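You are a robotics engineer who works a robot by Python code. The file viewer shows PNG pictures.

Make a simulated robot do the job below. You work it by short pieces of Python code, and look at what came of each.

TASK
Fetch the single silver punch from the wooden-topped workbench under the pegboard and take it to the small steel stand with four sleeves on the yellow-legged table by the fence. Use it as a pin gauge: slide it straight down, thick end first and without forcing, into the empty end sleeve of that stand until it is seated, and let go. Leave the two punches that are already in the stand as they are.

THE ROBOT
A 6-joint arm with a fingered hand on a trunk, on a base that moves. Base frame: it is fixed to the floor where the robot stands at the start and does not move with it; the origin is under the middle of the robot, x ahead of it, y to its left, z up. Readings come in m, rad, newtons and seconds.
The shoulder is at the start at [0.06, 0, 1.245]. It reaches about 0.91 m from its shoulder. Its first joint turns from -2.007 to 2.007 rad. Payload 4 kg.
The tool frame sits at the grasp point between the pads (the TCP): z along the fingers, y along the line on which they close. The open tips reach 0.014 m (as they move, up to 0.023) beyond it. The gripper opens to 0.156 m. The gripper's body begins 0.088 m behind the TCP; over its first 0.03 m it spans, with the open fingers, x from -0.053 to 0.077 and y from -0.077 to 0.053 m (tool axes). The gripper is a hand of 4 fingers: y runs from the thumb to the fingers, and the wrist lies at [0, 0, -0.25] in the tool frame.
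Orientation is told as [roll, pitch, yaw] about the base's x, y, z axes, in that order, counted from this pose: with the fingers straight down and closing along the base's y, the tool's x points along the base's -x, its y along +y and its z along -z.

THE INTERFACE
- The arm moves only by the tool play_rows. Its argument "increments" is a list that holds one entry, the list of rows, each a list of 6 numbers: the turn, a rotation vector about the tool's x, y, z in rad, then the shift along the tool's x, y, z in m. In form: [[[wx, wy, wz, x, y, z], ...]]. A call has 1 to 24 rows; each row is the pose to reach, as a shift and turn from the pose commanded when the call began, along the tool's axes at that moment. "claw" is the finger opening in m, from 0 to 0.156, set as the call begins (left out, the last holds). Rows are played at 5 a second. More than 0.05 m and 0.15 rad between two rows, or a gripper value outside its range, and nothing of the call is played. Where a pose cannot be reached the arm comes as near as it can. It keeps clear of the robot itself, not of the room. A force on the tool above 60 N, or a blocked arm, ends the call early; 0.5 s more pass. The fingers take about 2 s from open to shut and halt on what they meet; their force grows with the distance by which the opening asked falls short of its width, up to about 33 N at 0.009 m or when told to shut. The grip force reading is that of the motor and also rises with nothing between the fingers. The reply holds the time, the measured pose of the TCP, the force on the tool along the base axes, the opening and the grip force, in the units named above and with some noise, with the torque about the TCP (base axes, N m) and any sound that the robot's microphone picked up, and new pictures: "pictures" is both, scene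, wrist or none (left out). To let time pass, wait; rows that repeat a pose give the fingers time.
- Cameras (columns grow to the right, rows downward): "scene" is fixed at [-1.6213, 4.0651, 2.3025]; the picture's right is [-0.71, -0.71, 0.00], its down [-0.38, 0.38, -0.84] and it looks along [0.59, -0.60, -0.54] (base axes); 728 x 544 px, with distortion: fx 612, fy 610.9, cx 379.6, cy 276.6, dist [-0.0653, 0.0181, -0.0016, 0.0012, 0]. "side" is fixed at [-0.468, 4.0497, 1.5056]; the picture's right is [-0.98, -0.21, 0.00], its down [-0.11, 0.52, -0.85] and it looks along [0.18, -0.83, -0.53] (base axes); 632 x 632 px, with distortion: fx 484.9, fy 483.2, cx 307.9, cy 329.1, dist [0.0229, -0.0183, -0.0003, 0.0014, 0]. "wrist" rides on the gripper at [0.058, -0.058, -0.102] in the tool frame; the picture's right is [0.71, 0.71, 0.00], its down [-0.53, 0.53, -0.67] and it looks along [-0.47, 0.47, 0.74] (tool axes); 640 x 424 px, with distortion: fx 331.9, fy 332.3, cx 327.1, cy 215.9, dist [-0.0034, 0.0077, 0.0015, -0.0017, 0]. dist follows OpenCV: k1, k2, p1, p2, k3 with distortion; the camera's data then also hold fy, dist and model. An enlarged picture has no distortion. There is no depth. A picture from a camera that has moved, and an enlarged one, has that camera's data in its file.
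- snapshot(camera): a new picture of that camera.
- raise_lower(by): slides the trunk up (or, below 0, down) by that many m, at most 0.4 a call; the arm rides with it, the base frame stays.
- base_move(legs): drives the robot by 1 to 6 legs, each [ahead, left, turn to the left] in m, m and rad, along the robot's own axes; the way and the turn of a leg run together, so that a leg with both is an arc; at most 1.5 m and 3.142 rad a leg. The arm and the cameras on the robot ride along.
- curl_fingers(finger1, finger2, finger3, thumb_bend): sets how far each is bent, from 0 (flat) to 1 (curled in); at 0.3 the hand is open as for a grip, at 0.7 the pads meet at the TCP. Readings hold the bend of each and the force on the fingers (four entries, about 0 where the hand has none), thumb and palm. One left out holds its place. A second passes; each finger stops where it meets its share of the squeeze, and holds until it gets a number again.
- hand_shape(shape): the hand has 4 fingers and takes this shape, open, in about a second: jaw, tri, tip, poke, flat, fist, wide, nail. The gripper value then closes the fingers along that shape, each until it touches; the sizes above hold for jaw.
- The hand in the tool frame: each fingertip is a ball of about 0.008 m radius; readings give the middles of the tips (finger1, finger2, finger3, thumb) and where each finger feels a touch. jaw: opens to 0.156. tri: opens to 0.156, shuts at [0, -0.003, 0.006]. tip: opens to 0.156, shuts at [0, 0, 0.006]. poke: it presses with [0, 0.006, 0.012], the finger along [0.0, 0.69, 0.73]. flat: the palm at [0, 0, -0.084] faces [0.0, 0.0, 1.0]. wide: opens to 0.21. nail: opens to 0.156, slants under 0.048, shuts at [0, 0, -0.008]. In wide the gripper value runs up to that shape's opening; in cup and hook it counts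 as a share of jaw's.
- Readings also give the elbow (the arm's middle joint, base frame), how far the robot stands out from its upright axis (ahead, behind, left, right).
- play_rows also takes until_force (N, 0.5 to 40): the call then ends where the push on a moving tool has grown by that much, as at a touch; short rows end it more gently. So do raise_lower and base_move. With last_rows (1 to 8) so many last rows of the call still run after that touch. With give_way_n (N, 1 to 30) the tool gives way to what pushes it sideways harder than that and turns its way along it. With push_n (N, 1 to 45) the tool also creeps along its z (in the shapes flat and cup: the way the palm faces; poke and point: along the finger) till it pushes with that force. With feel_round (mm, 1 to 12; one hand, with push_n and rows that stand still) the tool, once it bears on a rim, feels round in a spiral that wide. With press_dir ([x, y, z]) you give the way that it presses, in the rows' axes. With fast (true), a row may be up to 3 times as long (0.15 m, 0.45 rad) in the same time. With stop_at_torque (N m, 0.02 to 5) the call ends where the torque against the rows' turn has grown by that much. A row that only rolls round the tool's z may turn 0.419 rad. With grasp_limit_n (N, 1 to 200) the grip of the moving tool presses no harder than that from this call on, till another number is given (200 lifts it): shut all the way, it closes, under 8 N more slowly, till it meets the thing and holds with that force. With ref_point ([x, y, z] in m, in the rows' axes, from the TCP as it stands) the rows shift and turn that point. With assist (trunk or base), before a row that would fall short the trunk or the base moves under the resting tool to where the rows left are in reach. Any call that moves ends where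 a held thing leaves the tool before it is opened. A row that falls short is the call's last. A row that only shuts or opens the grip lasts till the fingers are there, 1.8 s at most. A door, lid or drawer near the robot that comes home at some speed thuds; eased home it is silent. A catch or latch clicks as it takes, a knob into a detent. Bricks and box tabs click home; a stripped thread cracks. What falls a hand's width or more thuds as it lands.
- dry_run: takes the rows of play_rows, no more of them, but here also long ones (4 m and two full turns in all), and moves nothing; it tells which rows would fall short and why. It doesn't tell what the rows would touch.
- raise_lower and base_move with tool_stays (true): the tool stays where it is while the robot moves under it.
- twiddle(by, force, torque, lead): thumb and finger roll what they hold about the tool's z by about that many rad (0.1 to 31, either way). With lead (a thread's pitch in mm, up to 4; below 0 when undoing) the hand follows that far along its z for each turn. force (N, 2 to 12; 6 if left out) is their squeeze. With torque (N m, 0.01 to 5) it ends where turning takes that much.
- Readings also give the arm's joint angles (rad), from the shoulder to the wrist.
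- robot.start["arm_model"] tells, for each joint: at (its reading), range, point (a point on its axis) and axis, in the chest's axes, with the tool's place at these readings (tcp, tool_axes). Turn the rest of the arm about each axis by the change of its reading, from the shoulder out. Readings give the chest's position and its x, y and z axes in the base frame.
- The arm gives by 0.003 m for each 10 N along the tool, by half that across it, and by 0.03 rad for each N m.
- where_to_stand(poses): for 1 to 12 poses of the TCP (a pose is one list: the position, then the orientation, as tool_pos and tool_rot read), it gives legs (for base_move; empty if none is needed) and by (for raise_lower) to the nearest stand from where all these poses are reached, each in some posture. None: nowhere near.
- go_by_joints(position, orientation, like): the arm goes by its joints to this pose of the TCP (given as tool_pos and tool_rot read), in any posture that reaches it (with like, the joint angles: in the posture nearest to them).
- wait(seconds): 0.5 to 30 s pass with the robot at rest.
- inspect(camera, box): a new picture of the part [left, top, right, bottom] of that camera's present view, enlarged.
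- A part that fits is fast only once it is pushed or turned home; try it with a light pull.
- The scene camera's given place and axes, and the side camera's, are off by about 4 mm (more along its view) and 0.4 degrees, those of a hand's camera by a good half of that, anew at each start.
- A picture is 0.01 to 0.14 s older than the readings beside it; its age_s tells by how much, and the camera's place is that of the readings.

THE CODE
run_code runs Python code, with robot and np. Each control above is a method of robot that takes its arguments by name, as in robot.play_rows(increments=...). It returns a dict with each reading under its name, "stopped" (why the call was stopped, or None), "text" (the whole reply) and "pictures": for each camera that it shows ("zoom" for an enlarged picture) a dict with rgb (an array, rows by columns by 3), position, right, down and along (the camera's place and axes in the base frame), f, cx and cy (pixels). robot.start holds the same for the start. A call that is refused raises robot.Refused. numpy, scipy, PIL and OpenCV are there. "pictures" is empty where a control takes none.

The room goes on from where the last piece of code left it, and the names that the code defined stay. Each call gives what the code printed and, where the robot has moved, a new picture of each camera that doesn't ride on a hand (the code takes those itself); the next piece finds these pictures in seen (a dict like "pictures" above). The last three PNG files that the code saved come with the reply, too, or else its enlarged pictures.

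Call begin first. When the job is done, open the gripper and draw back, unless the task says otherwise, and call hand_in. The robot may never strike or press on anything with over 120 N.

Request:
begin()

```text
The code runs in /workdir/runs/start0.
clock: 0.0
tool_pos: [0.3438, -0.1944, 1.0726]
tool_rot: [0.0, -0.001, -0.002]
force: [0.9, -0.1, 0.6]
moment: [-0.02, 0.0, -0.02]
opening: 0.156
finger_force: 0.0
shape: jaw
bend: [0.3, 0.3, 0.3, 0.3]
finger forces: [0.1, 0.1, 0.0, 0.0, 0.0, 0.0]
fingertips: [[0.0852, 0.0, 0.0055], [-0.0008, 0.0859, 0.006], [-0.0864, 0.0003, 0.0065], [0.0004, -0.0865, 0.0061]]
joint angles: [0.599, 0.124, 0.0, 2.246, 0.0, 0.771, -2.169]
elbow: [0.1233, -0.0415, 1.548]
trunk travel left (down, up): [-0.8, 0.19]
robot x, y, heading: [-0.0004, -0.0004, 0.005]
stands out: [0.44, 0.325, 0.372, 0.372]
chest position: [-0.0, -0.0012, 1.2455]
chest axes: [[1.0, 0.0, -0.0001], [0.0, 1.0, 0.0], [0.0001, 0.0, 1.0]]
at 0 s; pictures: scene, side
```

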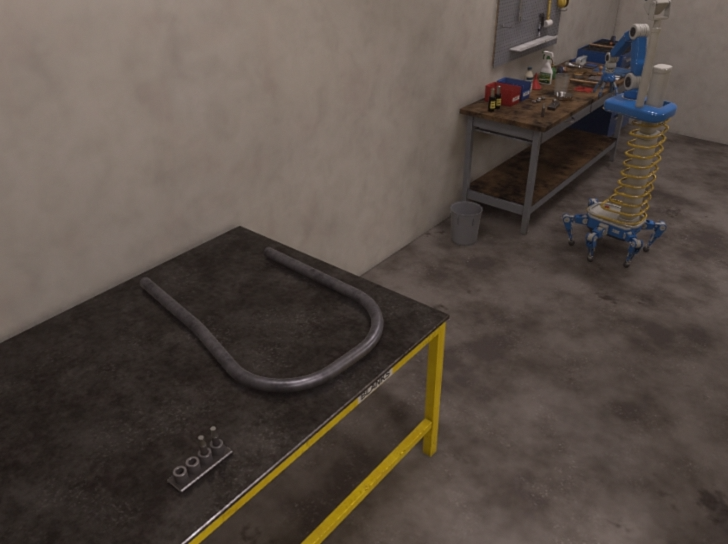

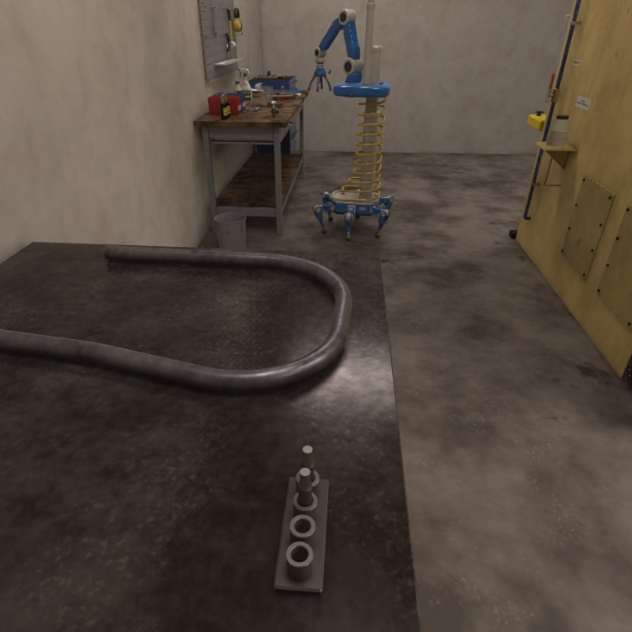

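```python
import numpy as np, cv2, time
from PIL import Image
print(robot.start.keys())
print(robot.start['arm_model'])
def save(p, name):
    Image.fromarray(p['rgb'].astype(np.uint8)).save(name)
r = robot.snapshot(camera='wrist')
print(r['text'])
w = r['pictures']['wrist']
print({k:v for k,v in w.items() if k!='rgb'})
save(w,'w0.png')
r = robot.inspect(camera='scene', box=[470,30,650,165]); save(r['pictures']['zoom'],'z1.png')
r = robot.inspect(camera='side', box=[230,430,390,600]); save(r['pictures']['zoom'],'z2.png')
print({k:v for k,v in r['pictures']['zoom'].items() if k!='rgb'}, r['pictures']['zoom']['rgb'].shape)
```

```text
dict_keys(['stopped', 'text', 'clock', 'tool_pos', 'tool_rot', 'force', 'moment', 'opening', 'finger_force', 'shape', 'bend', 'finger forces', 'fingertips', 'joint angles', 'elbow', 'trunk travel left (down, up)', 'robot x, y, heading', 'stands out', 'chest position', 'chest axes', 'pictures', 'arm_model'])
{'at': [0.59935, 0.12462, 0.0, 2.24589, -0.00017, 0.77126, -2.17014], 'range': [[-1.95477, 1.95477], [-0.31416, 2.70526], [0.0, 0.0], [0.03491, 2.56563], [-2.86234, 2.86234], [-2.00713, 2.00713], [-3.00197, 3.00197]], 'point': [[0.0599, 0.0, -0.1], [0.0598, 0.0, 0.0], [0.0694, -0.0065, 0.0923], [0.1215, -0.0422, 0.3033], [0.2076, -0.1009, 0.2485], [0.3445, -0.1945, 0.0779], [0.3445, -0.1945, 0.0079]], 'axis': [[0.0001, 0.0, -1.0], [0.5641, 0.8257, 0.0001], [0.0, 0.0, 0.0], [0.5641, 0.8257, 0.0001], [0.5756, -0.3932, -0.717], [0.5641, 0.8257, 0.0], [0.0001, 0.0, -1.0]], 'slides': [False, False, False, False, False, False, False], 'tcp': [0.3445, -0.1945, -0.1724], 'tool_axes': [[-1.0, 0.0, -0.0001], [0.0, 1.0, 0.0], [0.0001, 0.0, -1.0]]}
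taken
{'position': array([ 0.2852, -0.2533,  1.1747]), 'right': array([-7.071e-01,  7.071e-01,  6.000e-04]), 'down': array([0.5265, 0.526 , 0.6679]), 'along': array([ 0.4721,  0.4725, -0.7443]), 'f': 331.9, 'cx': 327.1, 'cy': 215.9, 'fy': 332.3, 'dist': array([-0.0034,  0.0077,  0.0015, -0.0017,  0.    ]), 'model': 'radial', 'age_s': 0.036}
{'position': array([-0.468 ,  4.0497,  1.5056]), 'right': array([-0.9782, -0.2076,  0.    ]), 'down': array([-0.1097,  0.5169, -0.849 ]), 'along': array([ 0.1762, -0.8305, -0.5285]), 'f': 1807.8, 'cx': 308.3, 'cy': -376.9, 'age_s': 0.034} (632, 632, 3)
at 0 s; pictures: w0.png, z1.png, z2.png
```

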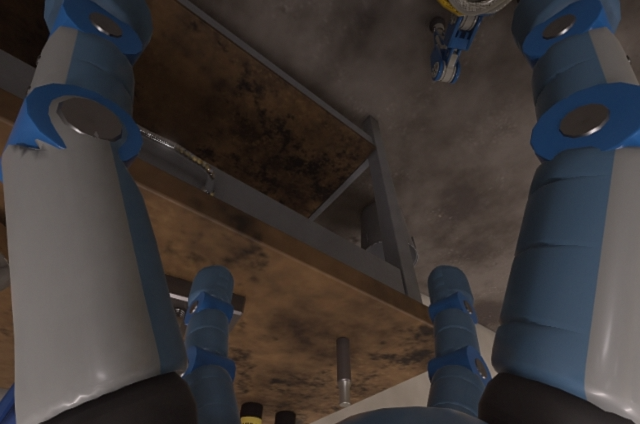

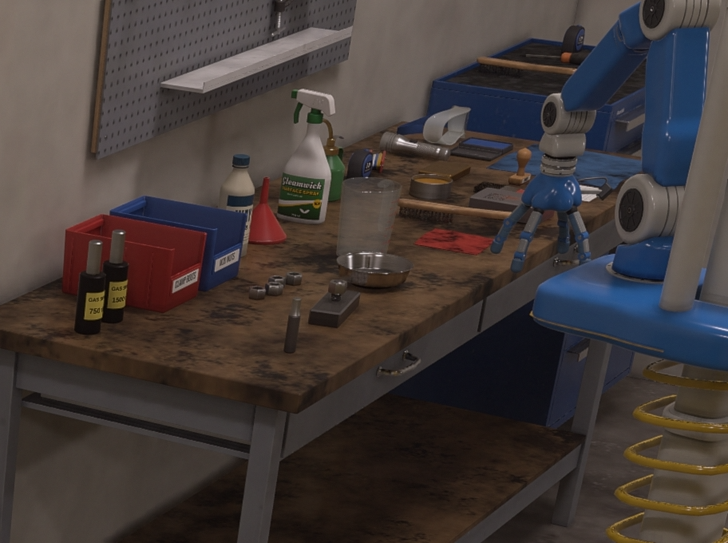

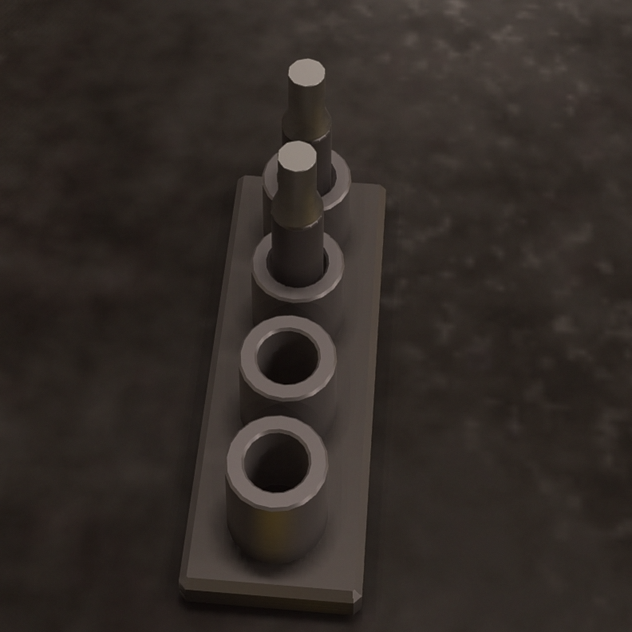

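```python
def cam(p): return {k:v for k,v in p.items() if k!='rgb'}
def ray(p,u,v):
    fx=p['f']; fy=p.get('fy',fx)
    if 'dist' in p and p['dist'] is not None:
        K=np.array([[fx,0,p['cx']],[0,fy,p['cy']],[0,0,1.]])
        xy=cv2.undistortPoints(np.array([[[u,v]]],float),K,np.array(p['dist'],float))[0,0]
    else: xy=((u-p['cx'])/fx,(v-p['cy'])/fy)
    d=np.array(p['right'])*xy[0]+np.array(p['down'])*xy[1]+np.array(p['along'])
    return np.array(p['position'],float), d/np.linalg.norm(d)
def proj(p,X):
    X=np.atleast_2d(np.array(X,float))-np.array(p['position'])
    c=np.stack([X@np.array(p['right']),X@np.array(p['down']),X@np.array(p['along'])],1)
    fx=p['f']; fy=p.get('fy',fx)
    K=np.array([[fx,0,p['cx']],[0,fy,p['cy']],[0,0,1.]])
    d=np.array(p['dist'],float) if p.get('dist') is not None else np.zeros(5)
    return cv2.projectPoints(c,np.zeros(3),np.zeros(3),K,d)[0][:,0]
def tri(rays):
    A=np.zeros((3,3));b=np.zeros(3)
    for o,d in rays:
        M=np.eye(3)-np.outer(d,d);A+=M;b+=M@o
    X=np.linalg.solve(A,b)
    return X,[float(np.linalg.norm(np.cross(X-o,d))) for o,d in rays]
def atz(p,u,v,z):
    o,d=ray(p,u,v); return o+d*(z-o[2])/d[2]
zs1=robot.inspect(camera='scene', box=[520,85,580,130])['pictures']['zoom']; save(zs1,'z1.png')
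zs2=robot.inspect(camera='side', box=[245,80,305,140])['pictures']['zoom']; save(zs2,'z2.png')
zs3=robot.inspect(camera='wrist', box=[270,320,420,420])['pictures']['zoom']; save(zs3,'z3.png')
for z in (zs1,zs2,zs3): print(cam(z), z['rgb'].shape)
```

```text
{'position': array([-1.6213,  4.0651,  2.3025]), 'right': array([-0.7078, -0.7064,  0.    ]), 'down': array([-0.3825,  0.3833, -0.8407]), 'along': array([ 0.5939, -0.5951, -0.5415]), 'f': 7172.4, 'cx': -1649.6, 'cy': 2272.6, 'age_s': 0.033} (543, 728, 3)
{'position': array([-0.468 ,  4.0497,  1.5056]), 'right': array([-0.9782, -0.2076,  0.    ]), 'down': array([-0.1097,  0.5169, -0.849 ]), 'along': array([ 0.1762, -0.8305, -0.5285]), 'f': 5124.3, 'cx': 663.6, 'cy': 2629.4, 'age_s': 0.034} (632, 632, 3)
{'position': array([ 0.2852, -0.2533,  1.1747]), 'right': array([-7.071e-01,  7.071e-01,  6.000e-04]), 'down': array([0.5265, 0.526 , 0.6679]), 'along': array([ 0.4721,  0.4725, -0.7443]), 'f': 1406.9, 'cx': 243.4, 'cy': -440.0, 'age_s': 0.036} (422, 640, 3)
at 0 s; pictures: z1.png, z2.png, z3.png
```

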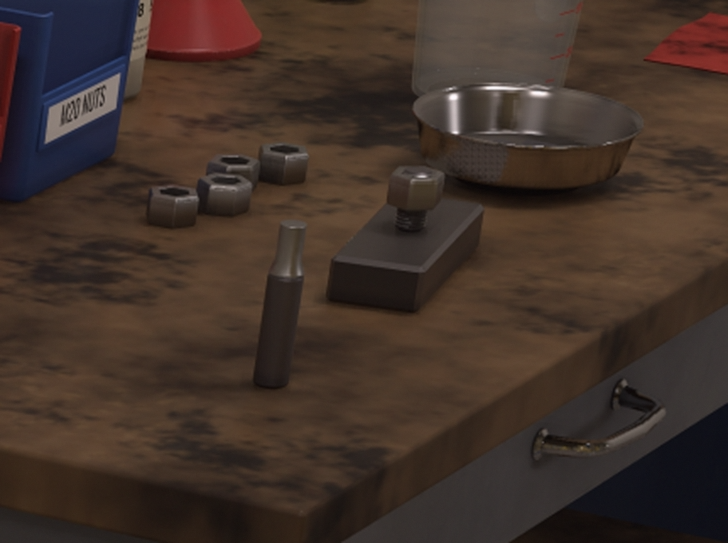

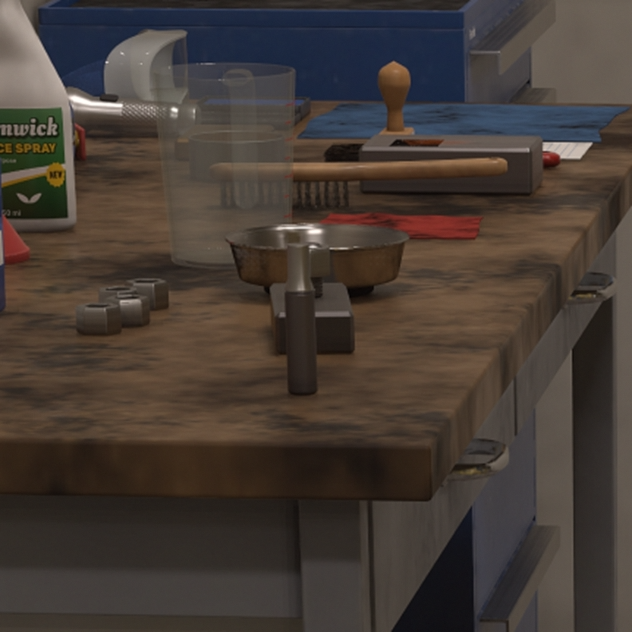

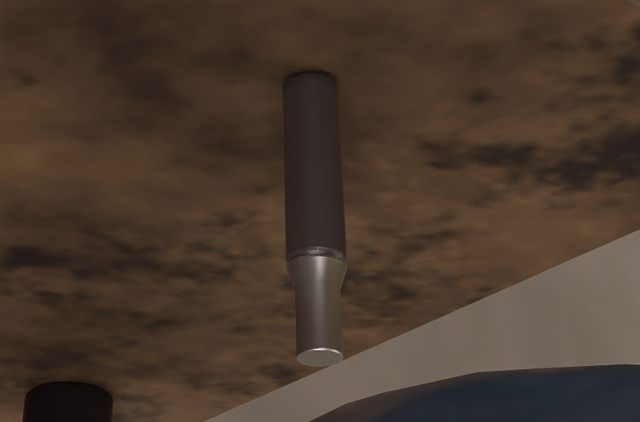

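```python
top=tri([ray(zs1,292,224),ray(zs2,299,245),ray(zs3,320,357)]);print(top)
bot=tri([ray(zs1,271,381),ray(zs2,302,390),ray(zs3,309,82)]);print(bot)
print(tri([ray(zs1,292,224),ray(zs3,320,357)]),tri([ray(zs2,299,245),ray(zs3,320,357)]))
zt1=robot.inspect(camera='scene', box=[150,410,260,500])['pictures']['zoom']; save(zt1,'z1.png')
zt2=robot.inspect(camera='side', box=[230,430,390,600])['pictures']['zoom']; save(zt2,'z2.png')
```

```text
(array([0.62980743, 0.13241642, 0.99716194]), [0.018374689963348435, 0.013842417406093972, 0.005012214168120217])
(array([0.63013986, 0.13196969, 0.899339  ]), [0.0186627209798662, 0.014689138268088476, 0.0044308617875033615])
(array([0.62920006, 0.13323178, 0.98990619]), [0.01146189808411302, 0.01146189808411336]) (array([0.63215922, 0.12811872, 1.00617043]), [0.004417776666341173, 0.0044177766663411515])
at 0 s; pictures: z1.png, z2.png
```

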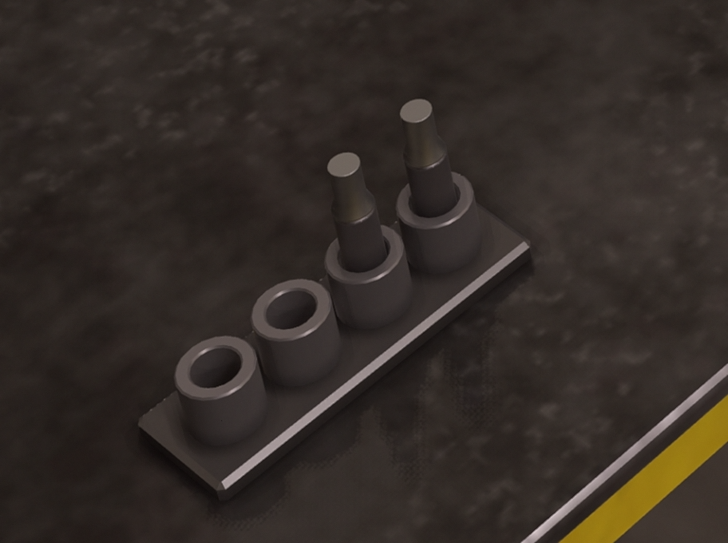

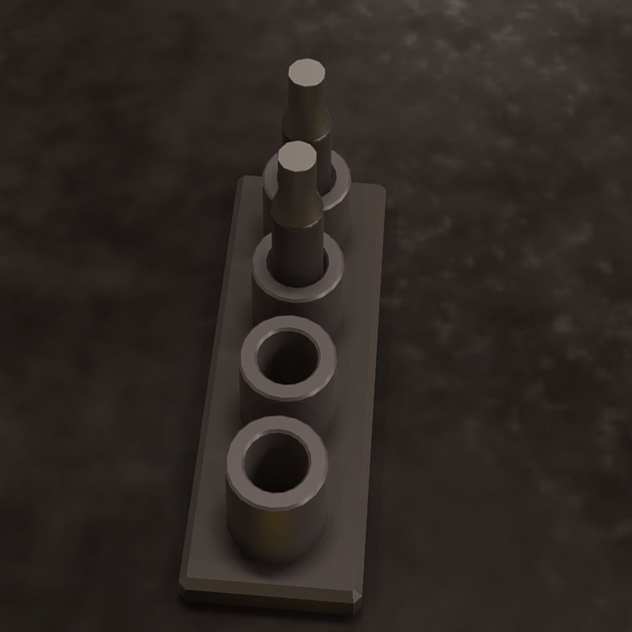

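```python
for n,a,b in [('s1',(216,367),(277,461)),('s2',(291,309),(288,357)),('s3',(364,254),(298,266)),('p3',(344,164),(297,155)),('p4',(416,110),(307,72)),('corner_near',(222,489),(359,594)),('corner_far',(527,243),(384,187)),('corner_near2',(141,423),(183,581))]:
    print(n,tri([ray(zt1,*a),ray(zt2,*b)]))
S0=robot.start['pictures']
sc=S0['scene']; sd=S0['side']
print('table corner', tri([ray(sc,449,316),ray(sd,380,250)]))
print('table corner2', tri([ray(sc,240,226),ray(sd,32,242)]))
```

```text
s1 (array([-0.37002626,  3.64283507,  0.86130009]), [0.003234701186374911, 0.0032347011863751436])
s2 (array([-0.36441067,  3.59745805,  0.86174569]), [0.0032887965725887534, 0.003288796572588966])
s3 (array([-0.35874424,  3.55208567,  0.86088463]), [0.0030615756657350374, 0.0030615756657351952])
p3 (array([-0.35870257,  3.55167001,  0.92828403]), [0.0035616879910938706, 0.003561687991094233])
p4 (array([-0.35330646,  3.50635387,  0.92884153]), [0.003508536547266453, 0.0035085365472659483])
corner_near (array([-0.4072943 ,  3.66733952,  0.82451721]), [0.0038530132578100756, 0.0038530132578095695])
corner_far (array([-0.38348381,  3.47437421,  0.82721161]), [0.0037078838479805594, 0.003707883847980889])
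corner_near2 (array([-0.33988622,  3.67509207,  0.82175519]), [0.0040971444457996555, 0.004097144445800203])
table corner (array([-0.39278924,  2.43724913,  0.82746123]), [0.01523605610920274, 0.015236056109202662])
table corner2 (array([0.88047828, 2.59378593, 0.81752437]), [0.011139933052336537, 0.011139933052336648])
at 0 s; pictures: none, as the robot has not moved
```

```python
from scipy.spatial.transform import Rotation as Rot
R0=np.diag([-1.,1,-1])
def Rof(rpy): return Rot.from_euler('xyz',rpy).as_matrix()@R0
last=robot.start
def brief(r):
    global last
    last=r
    print('t',r['clock'],'stop',r['stopped'],'pos',r['tool_pos'],'rot',r['tool_rot'],'F',r['force'],'M',r['moment'],'open',r['opening'],r['finger_force'],'ff',r['finger forces'])
def rows_to(pos,rpy=None,step=0.03,astep=0.1,hold=0,frm=None):
    frm=frm or last
    p0=np.array(frm['tool_pos']);Rc=Rof(frm['tool_rot'])
    d=Rc.T@(np.array(pos)-p0)
    w=np.zeros(3) if rpy is None else Rot.from_matrix(Rc.T@Rof(rpy)).as_rotvec()
    n=int(max(1,np.ceil(np.linalg.norm(d)/step),np.ceil(np.linalg.norm(w)/astep)))
    rows=[list(map(float,np.r_[w,d]*(i+1)/n)) for i in range(n)]
    return rows+[rows[-1]]*hold
def move(pos,rpy=None,step=0.03,astep=0.1,hold=0,**kw):
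    rows=rows_to(pos,rpy,step,astep,hold)
    assert len(rows)<=24,len(rows)
    r=robot.play_rows(increments=[rows],**kw); brief(r); return r
for n,(u,v) in dict(wheel=(512,238),yw1=(520,246),yw2=(632,387),bin=(230,255),leg=(280,237)).items(): print(n,atz(sd,u,v,0))
for n,(u,v) in dict(bin=(464,240),leg=(524,233),yleg=(430,456),br=(727,543),r=(727,300)).items(): print(n,atz(sc,u,v,0))
print('bench corner',atz(zs1,305,512,0.9),atz(zs2,432,445,0.9), 'edge',atz(zs1,727,262,0.9))
print('block',atz(zs1,415,308,0.9),atz(zs1,328,298,0.9))
print('table edge',atz(sd,418,631,0.815),atz(sd,380,250,0.815),atz(sc,185,543,0.815))
r=move([0.56,0.06,1.11],[0,0,0],claw=0.156,pictures='wrist')
wa=r['pictures']['wrist'];save(wa,'w0.png')
```

```text
wheel [-1.33433974 -0.08504701  0.        ]
yw1 [-1.37254203  0.08621257  0.        ]
yw2 [-1.62704841  1.88163698  0.        ]
bin [0.85507813 0.73791632 0.        ]
leg [0.57199132 0.28596392 0.        ]
bin [0.81258569 0.71031591 0.        ]
leg [0.54908589 0.28821978 0.        ]
yleg [-0.39122342  2.49102221  0.        ]
br [-1.60198536  1.97498902  0.        ]
r [-0.94169931  0.10631004  0.        ]
bench corner [0.44981921 0.37530914 0.9       ] [0.50327442 0.26361002 0.9       ] edge [ 0.51842811 -0.23009619  0.9       ]
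block [ 0.60905294 -0.00613044  0.9       ] [0.65873308 0.01482035 0.9       ]
table edge [-0.54122553  3.685692    0.815     ] [-0.38121969  2.37387087  0.815     ] [-0.56034602  3.74894163  0.815     ]
t 3.0 stop None pos [0.5603, 0.0606, 1.1105] rot [-0.002, 0.001, -0.002] F [0.3, 0.4, 0.6] M [-0.03, -0.02, 0.01] open 0.156 0.1 ff [0.1, 0.0, 0.1, 0.1, 0.0, 0.1]
at 3 s; pictures: scene, side, w0.png
```

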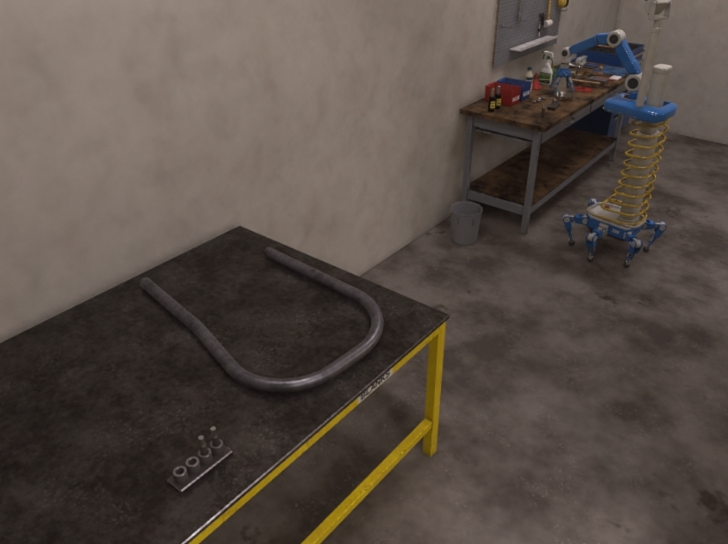

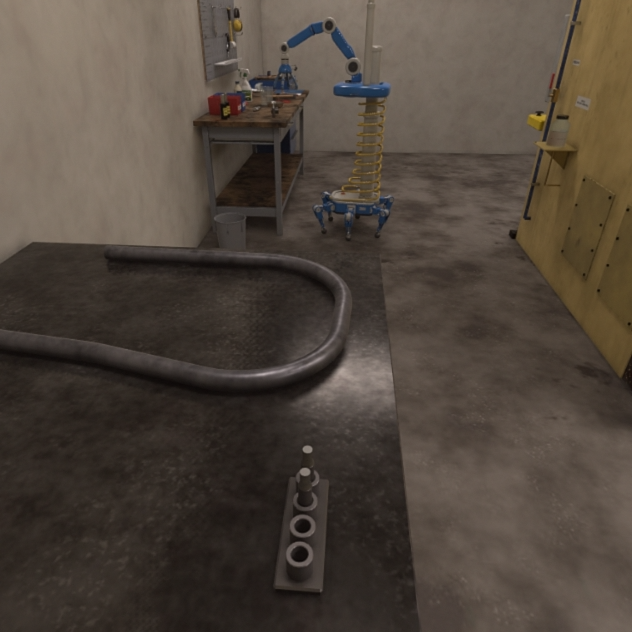

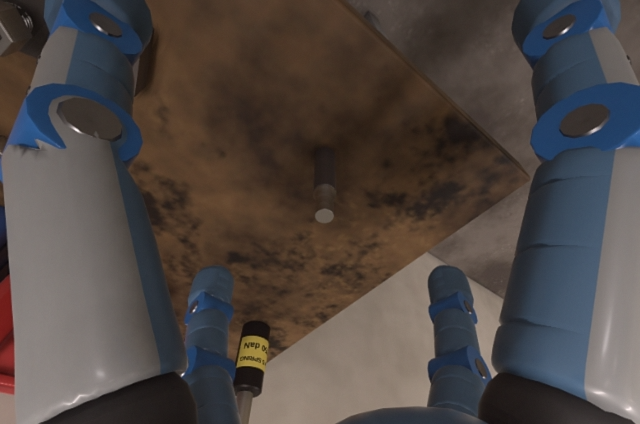

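```python
za=robot.inspect(camera='wrist', box=[250,130,400,230])['pictures']['zoom']; save(za,'z1.png')
r=move([0.63,0.13,1.06],[0,0,0],hold=2,pictures='wrist')
wb=r['pictures']['wrist'];save(wb,'w0.png')
print(proj(wb,[[0.63,0.13,1.0],[0.63,0.13,0.9]]))
zb=robot.inspect(camera='wrist', box=[240,20,420,140])['pictures']['zoom']; save(zb,'z2.png')
```

```text
t 4.8 stop None pos [0.6286, 0.1293, 1.0606] rot [0.0, -0.001, -0.002] F [-1.3, 0.2, 1.1] M [0.01, -0.04, 0.01] open 0.156 0.1 ff [0.0, 0.1, 0.0, 0.1, 0.1, 0.1]
[[324.51693402 129.17351215]
 [325.19939473  66.6279484 ]]
at 5 s; pictures: scene, side, z1.png, w0.png, z2.png
```

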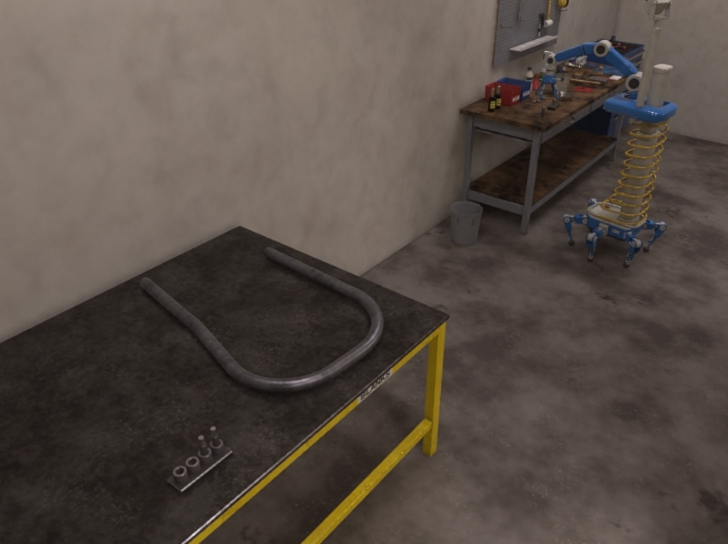

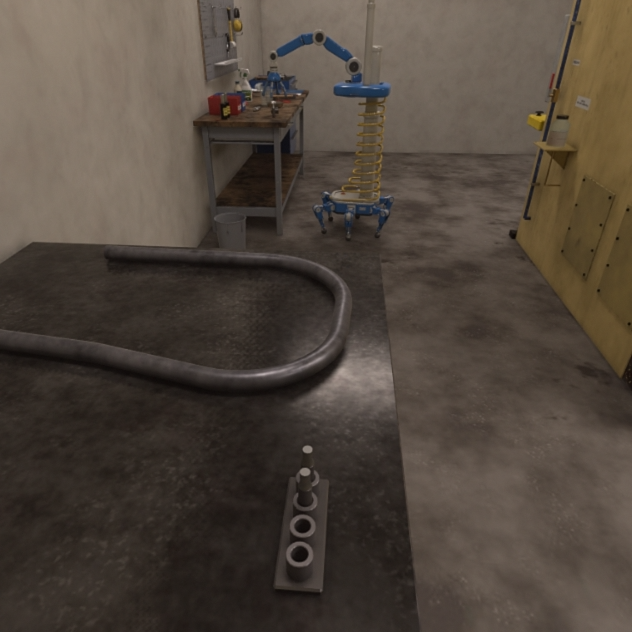

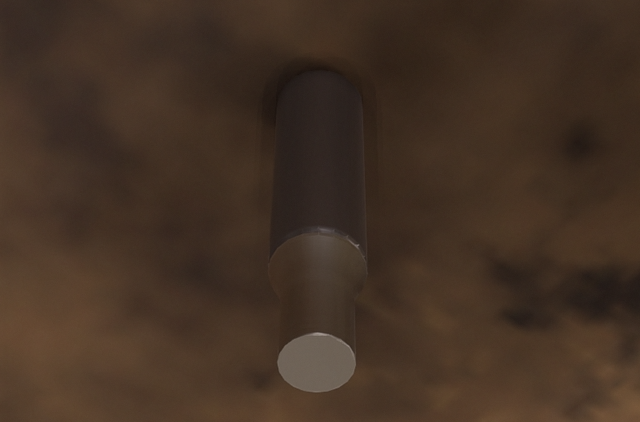

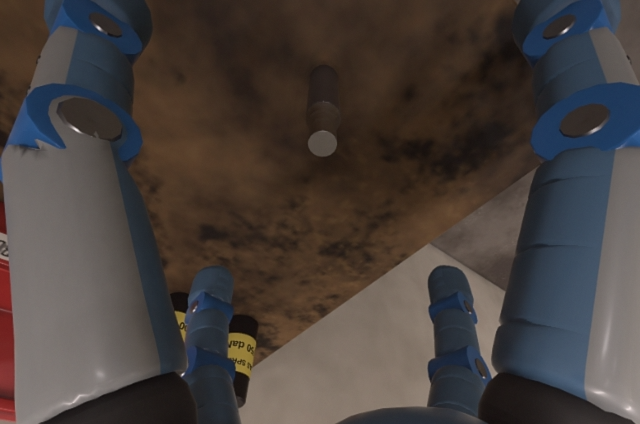

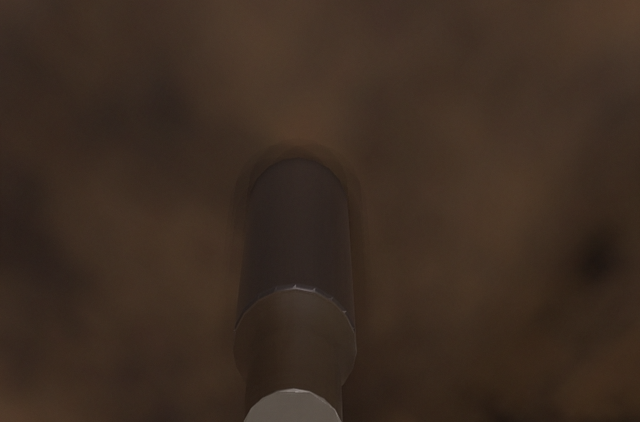

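```python
def blob(p,seed,tol=18):
    im=cv2.GaussianBlur(p['rgb'].astype(np.uint8),(3,3),0)
    g=im.astype(float).mean(2); v=g[int(seed[1])-2:int(seed[1])+3,int(seed[0])-2:int(seed[0])+3].mean()
    m=(np.abs(g-v)<tol).astype(np.uint8)
    n,lab=cv2.connectedComponents(m,connectivity=4)
    mm=(lab==lab[int(seed[1]),int(seed[0])]).astype(np.uint8)
    c=max(cv2.findContours(mm,cv2.RETR_EXTERNAL,cv2.CHAIN_APPROX_NONE)[0],key=len)
    return cv2.fitEllipse(c)
zb=robot.inspect(camera='wrist', box=[230,50,410,170])['pictures']['zoom']; save(zb,'z1.png')
o,d=ray(wb,322,143); sb=proj(zb,o+d*0.2)[0]
eb=blob(zb,sb); ea=blob(za,(316,362)); e0=blob(zs3,(320,357))
print(ea,eb,e0)
X,res=tri([ray(za,*ea[0]),ray(zb,*eb[0]),ray(zs3,320,357)]);print(X,res)
print(tri([ray(za,*ea[0]),ray(zb,*eb[0])]))
print(last['joint angles'])
r=move([0.63,0.13,1.06],[0,0,-np.pi/2],hold=2,pictures='wrist');print(last['joint angles'])
wc=r['pictures']['wrist'];save(wc,'w0.png')
zc=robot.inspect(camera='wrist', box=[230,50,410,170])['pictures']['zoom']; save(zc,'z2.png')
print(proj(zc,X))
```

```text
((316.4786071777344, 362.6199951171875), (57.724308013916016, 77.3619613647461), 88.78104400634766) ((327.4411315917969, 328.7327880859375), (90.09516143798828, 100.09706115722656), 89.25711059570312) ((386.7184143066406, 312.529052734375), (195.81138610839844, 520.358154296875), 82.82386016845703)
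[0.63739897 0.13620814 0.99873791] [0.0007644305898540359, 0.0005770089049540502, 0.00021317394165328105]
(array([0.63551092, 0.13448425, 1.00240529]), [0.00046972470564100654, 0.00046972470564085286])
[-0.223, 0.829, 0.0, 1.185, 0.0, 1.127, -1.347]
t 9.2 stop None pos [0.6317, 0.1301, 1.0579] rot [-0.003, -0.003, -1.565] F [-0.2, 1.0, -0.4] M [-0.06, 0.02, -0.02] open 0.156 0.0 ff [0.0, 0.0, 0.0, 0.0, 0.0, 0.1]
[-0.227, 0.836, 0.0, 1.178, -0.003, 1.129, 0.222]
[[394.83347058 282.41419144]]
at 9 s; pictures: scene, side, z1.png, w0.png, z2.png
```

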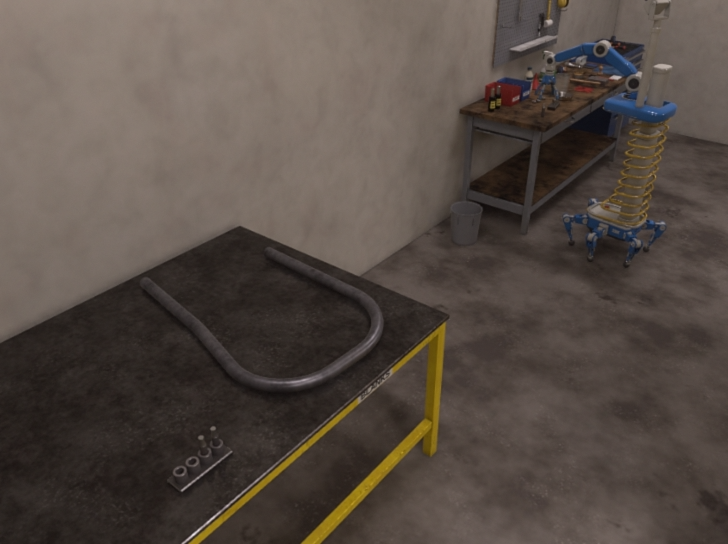

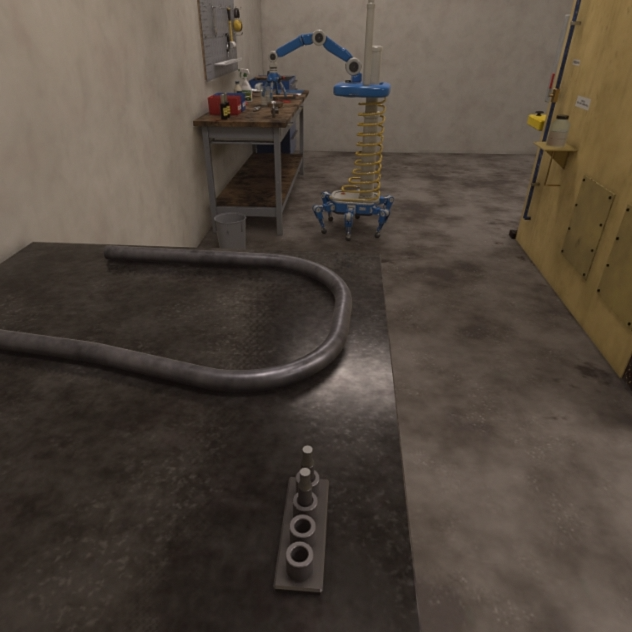

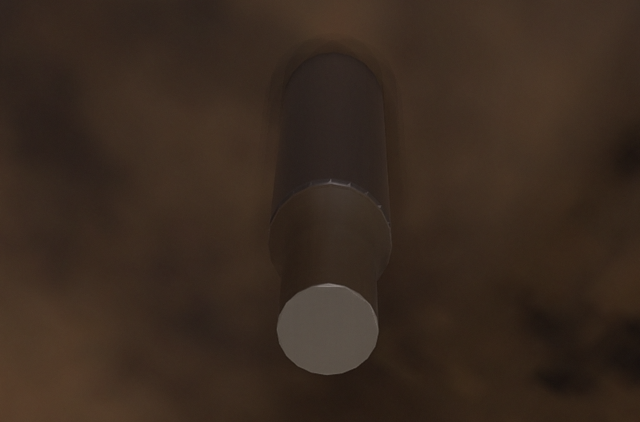

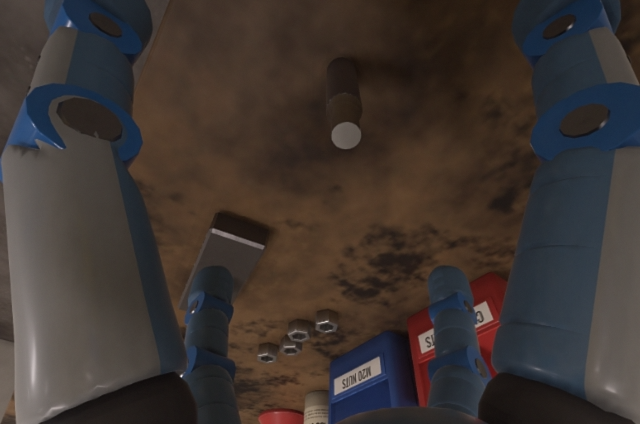

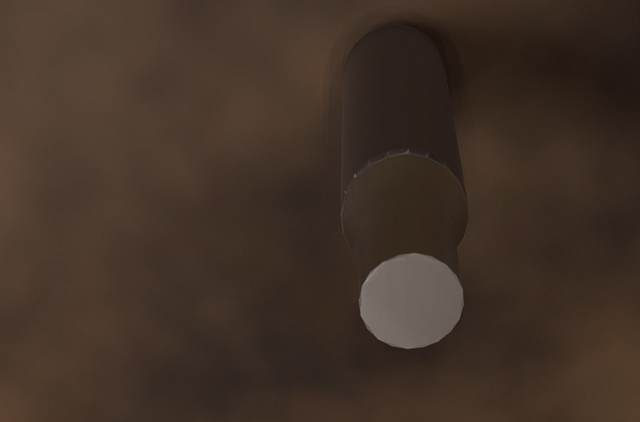

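```python
obs=[]
def addobs(X,half=60,tol=18):
    w=robot.snapshot(camera='wrist')['pictures']['wrist']
    u,v=proj(w,X)[0]
    l=int(np.clip(u-half*1.5,0,640-3*half)); t=int(np.clip(v-half,0,424-2*half))
    z=robot.inspect(camera='wrist',box=[l,t,l+3*half,t+2*half])['pictures']['zoom']
    e=blob(z,proj(z,X)[0],tol); print(np.round(e[0],1),np.round(e[1],1),np.round(proj(z,X)[0],1))
    obs.append((cam(z),e)); return z
ec=blob(zc,(411,300)); obs=[(cam(za),ea),(cam(zb),eb),(cam(zc),ec),(cam(zs3),((320,357),(0,0),0))]
X=np.array([0.636,0.135,1.0])
for pos,yaw in [([0.63,0.13,1.06],-np.pi),([0.63,0.13,1.13],-np.pi),([0.60,0.17,1.08],-np.pi/2),([0.635,0.135,1.04],-np.pi/4),([0.60,0.14,1.06],0.6),([0.635,0.135,1.04],0)]:
    move(pos,[0,0,yaw],hold=2,astep=0.12); z=addobs(X)
save(z,'z1.png')
```

```text
t 12.7 stop None pos [0.6289, 0.1311, 1.0596] rot [-0.006, 0.004, -3.141] F [0.3, -0.4, 0.1] M [-0.01, 0.0, 0.0] open 0.156 0.1 ff [0.0, 0.0, 0.1, 0.0, 0.1, 0.1]
[347.  208.9] [73.4 98.4] [322.4 212.7]
t 14.0 stop None pos [0.631, 0.129, 1.1316] rot [0.002, -0.002, -3.14] F [-0.6, -0.9, 0.2] M [0.04, -0.01, 0.0] open 0.156 0.0 ff [0.0, 0.0, 0.1, 0.0, 0.0, 0.0]
[338.3 199.3] [78.2 82.3] [319.9 214.3]
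t 17.2 stop None pos [0.599, 0.1714, 1.0789] rot [-0.001, -0.001, -1.567] F [0.0, -0.4, -0.2] M [0.0, -0.01, -0.01] open 0.156 0.1 ff [0.0, 0.0, 0.0, 0.1, 0.0, 0.0]
[344.1 224.6] [64.5 80. ] [319.5 214. ]
t 19.1 stop None pos [0.6355, 0.1331, 1.0409] rot [-0.001, 0.006, -0.792] F [-0.2, -0.6, 0.5] M [0.02, 0.03, -0.03] open 0.156 0.0 ff [0.0, 0.0, 0.0, 0.1, 0.0, 0.0]
[332.  230.8] [ 98.9 112.2] [320.  212.4]
t 22.0 stop None pos [0.6, 0.1415, 1.0601] rot [0.0, -0.007, 0.6] F [-0.1, 0.2, 0.6] M [0.0, 0.01, -0.01] open 0.156 0.1 ff [0.1, 0.0, 0.0, 0.0, 0.2, 0.1]
[305.9 214.6] [ 91.5 109.9] [320.5 213.9]
t 23.8 stop None pos [0.6344, 0.1333, 1.0396] rot [-0.006, -0.003, 0.005] F [0.3, 1.0, -0.4] M [-0.02, -0.01, 0.0] open 0.156 0.0 ff [0.1, 0.1, 0.1, 0.1, 0.0, 0.0]
[316.9 220.5] [ 99.7 112.7] [319.6 213.4]
at 24 s; pictures: scene, side, z1.png
```

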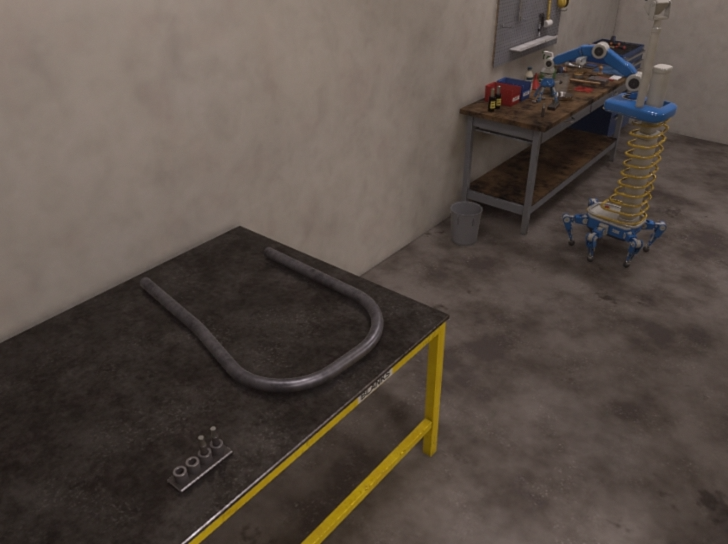

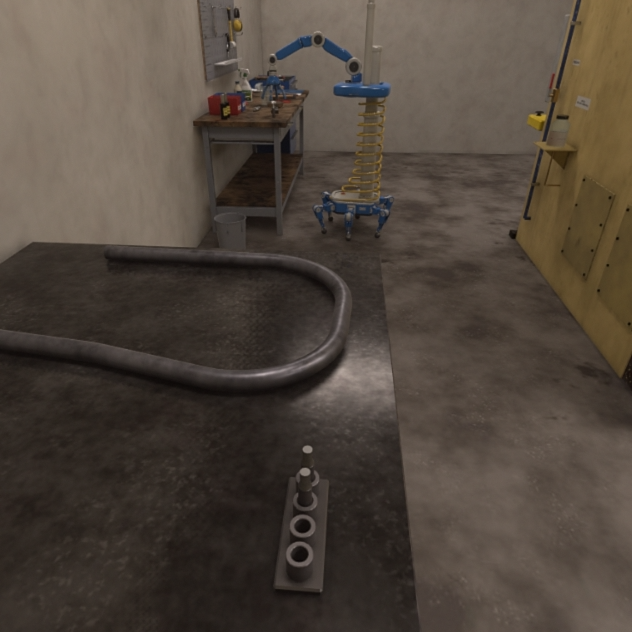

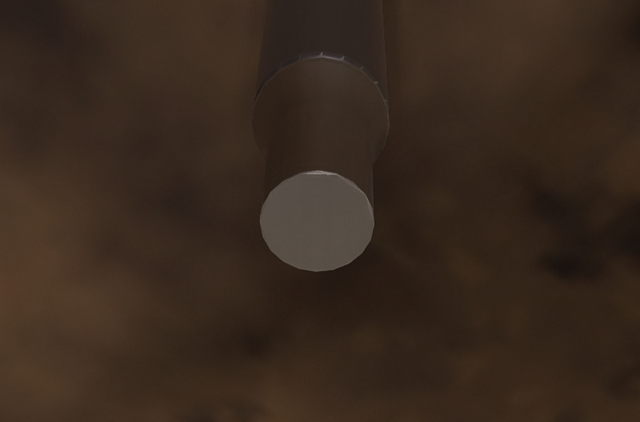

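```python
from scipy.optimize import least_squares
def corr(p,c):
    q=dict(p); M=np.stack([p['right'],p['down'],p['along']],1).astype(float)
    q['position']=np.array(p['position'])+M@c[:3]
    M2=M@Rot.from_rotvec(c[3:6]).as_matrix()
    q['right'],q['down'],q['along']=M2.T
    return q
def resid(x,pr=True):
    out=[]
    for p,e in obs:
        q=corr(p,x[3:9]); dep=(x[:3]-q['position'])@q['along']
        out+=list((proj(q,x[:3])[0]-np.array(e[0]))*dep/p['f']/0.0005)
    if pr: out+=list(x[3:6]/0.0025)+list(x[6:9]/0.004)
    return np.array(out)
s=least_squares(resid,np.r_[X,np.zeros(6)],x_scale=0.001)
print(s.x.round(4)); print((resid(s.x,False)*0.5).round(2).reshape(-1,2))
print(np.sqrt(np.diag(np.linalg.inv(s.jac.T@s.jac))).round(4))
CW=s.x[3:9]; PT=s.x[:3]
for p,e in obs[:3]+obs[4:]:
    q=corr(p,CW); print(round(e[1][1]/p['f']*((PT-q['position'])@q['along']),4),end=' ')
# profile from first zoom
q=corr(zs3,CW)
for v,wd,nm in [(82,54,'foot'),(257,60,'shoulder'),(300,47,'neck'),(357,47,'top')]:
    zz=np.linspace(0.85,1.05,401); uv=proj(q,np.c_[np.full(401,PT[0]),np.full(401,PT[1]),zz]); i=np.argmin(abs(uv[:,1]-v))
    print(nm,zz[i],uv[i],wd/q['f']*((np.r_[PT[:2],zz[i]]-q['position'])@q['along']))
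```

```text
[ 6.3870e-01  1.3470e-01  1.0025e+00 -1.7000e-03  1.0000e-04  0.0000e+00
 -6.2000e-03 -9.0000e-04  0.0000e+00]
[[-0.63  0.02]
 [ 0.21  0.89]
 [-0.66 -0.37]
 [ 0.28  0.19]
 [ 0.5  -1.19]
 [ 0.61  0.19]
 [-1.16 -0.3 ]
 [-0.15 -0.04]
 [ 0.89 -0.04]
 [ 0.03  0.65]]
[0.0003 0.0002 0.003  0.0006 0.0017 0.0019 0.0025 0.0025 0.0025]
0.0157 0.0155 0.0154 0.0142 0.0155 0.0154 0.0156 0.0164 0.0155 foot 0.9035 [310.57324981  82.52094532] 0.021236380492062067
shoulder 0.9695 [317.06892271 256.91784677] 0.021512786576454165
neck 0.984 [318.66821767 299.85598287] 0.016493173935317792
top 1.0025 [320.81251923 357.4265462 ] 0.01603576605023256
at 24 s; pictures: none, as the robot has not moved
```

```python
r=move([PT[0],PT[1],1.04],[0,0,0],hold=7,claw=0.05)
print(r['fingertips'])
r=move([PT[0],PT[1],0.995],[0,0,0],step=0.012,hold=2,until_force=4,pictures='wrist')
save(r['pictures']['wrist'],'w0.png')
z=robot.inspect(camera='scene', box=[520,70,580,125])['pictures']['zoom']; save(z,'z1.png')
```

```text
t 25.9 stop None pos [0.6388, 0.1351, 1.0394] rot [-0.001, 0.004, -0.006] F [0.5, 0.5, -0.2] M [0.01, -0.05, 0.0] open 0.0526 11.3 ff [0.1, 0.1, 0.0, 0.0, 0.1, 0.1]
[[0.0267, 0.0, 0.0037], [-0.0001, 0.0273, 0.0045], [-0.0269, -0.0002, 0.0045], [0.001, -0.0349, 0.0051]]
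t 28.3 stop None pos [0.64, 0.1359, 0.9948] rot [0.006, 0.001, 0.004] F [-0.1, 0.4, 0.6] M [0.02, -0.02, 0.01] open 0.0489 0.1 ff [0.1, 0.1, 0.0, 0.0, 0.0, 0.1]
at 28 s; pictures: scene, side, w0.png, z1.png
```

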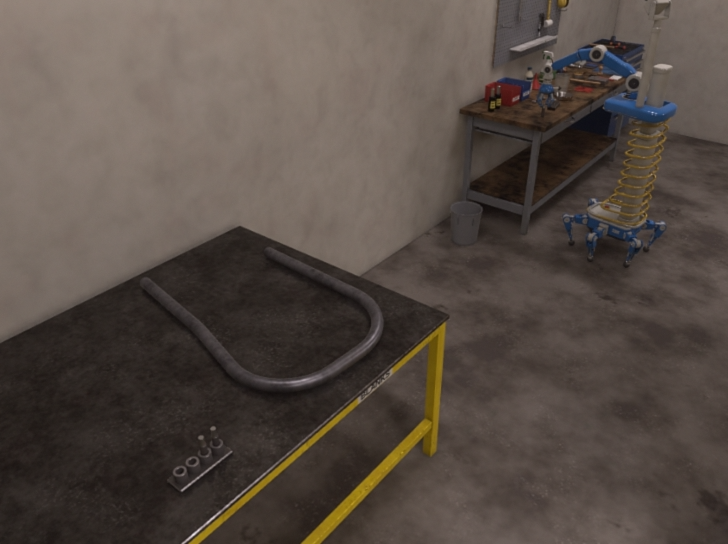

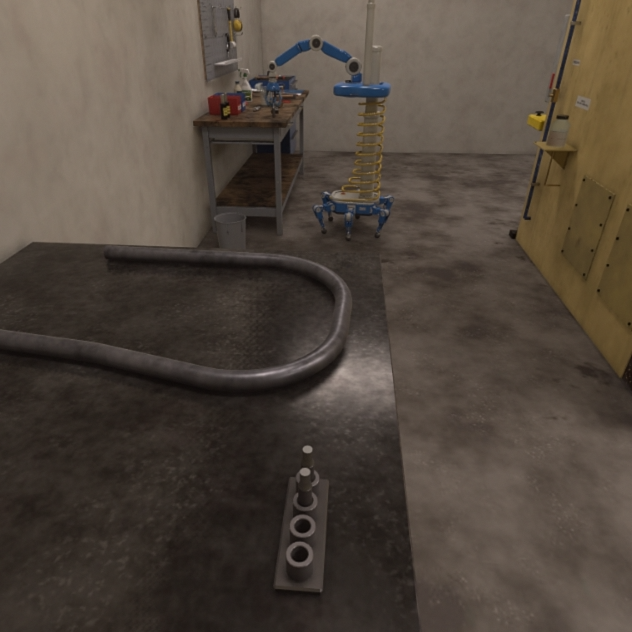

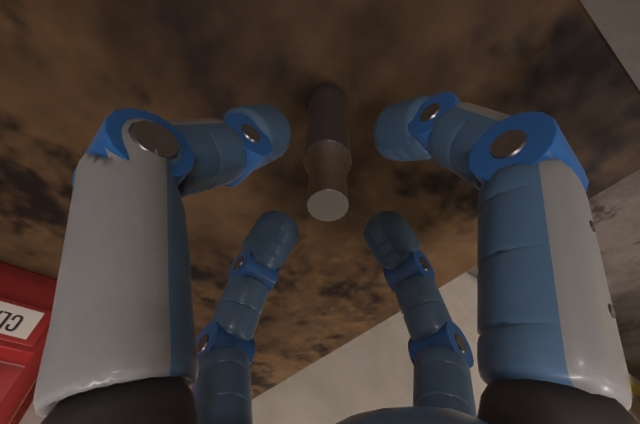

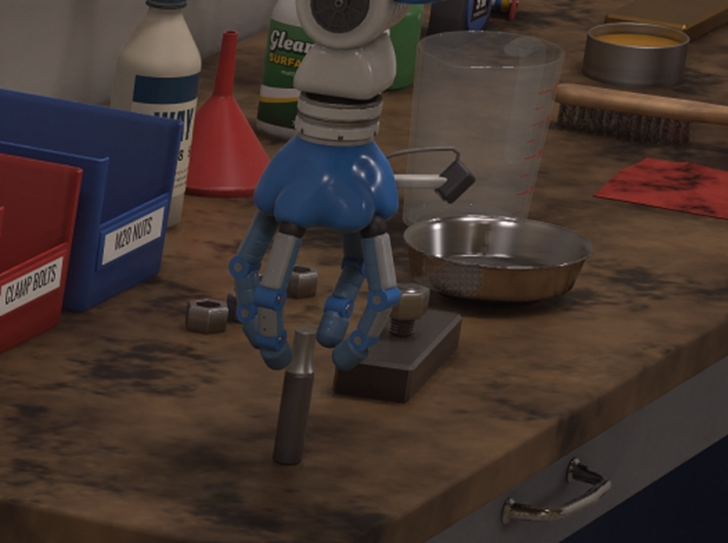

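```python
r=move([PT[0],PT[1],0.964],[0,0,0],step=0.012,hold=2,until_force=4)
def avgpose(n=3):
    rs=[robot.wait(seconds=0.5) for _ in range(n)]
    global last
    last=dict(rs[-1]); last['tool_pos']=np.mean([x['tool_pos'] for x in rs],0).round(5); last['tool_rot']=np.mean([x['tool_rot'] for x in rs],0).round(4)
    last['force']=np.mean([x['force'] for x in rs],0).round(2)
    print('avg',last['tool_pos'],last['tool_rot'],last['force'],'sd',np.std([x['tool_pos'] for x in rs],0).round(4))
    return last
avgpose()
r=robot.play_rows(increments=[[[0]*6]*5],claw=0.032,pictures='wrist'); brief(r); print(r['fingertips'])
save(r['pictures']['wrist'],'w0.png')
```

```text
t 30.1 stop None pos [0.6386, 0.1351, 0.9643] rot [-0.003, -0.003, -0.007] F [-0.4, 0.4, -0.1] M [0.0, 0.02, 0.0] open 0.0489 0.0 ff [0.1, 0.0, 0.0, 0.0, 0.0, 0.0]
avg [0.6387 0.1351 0.9644] [-0.003 -0.003 -0.007] [0.17 0.13 0.03] sd [0.0001 0.     0.    ]
t 33.2 stop None pos [0.6388, 0.1351, 0.9643] rot [-0.003, -0.003, -0.007] F [-0.1, -0.4, -0.2] M [0.01, -0.01, -0.01] open 0.0317 0.0 ff [0.0, 0.0, 0.0, 0.0, 0.0, 0.2]
[[0.0238, 0.0007, 0.0063], [0.0006, 0.0237, 0.0059], [-0.0242, 0.0, 0.0058], [0.0003, -0.0244, 0.0055]]
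at 33 s; pictures: scene, side, w0.png
```

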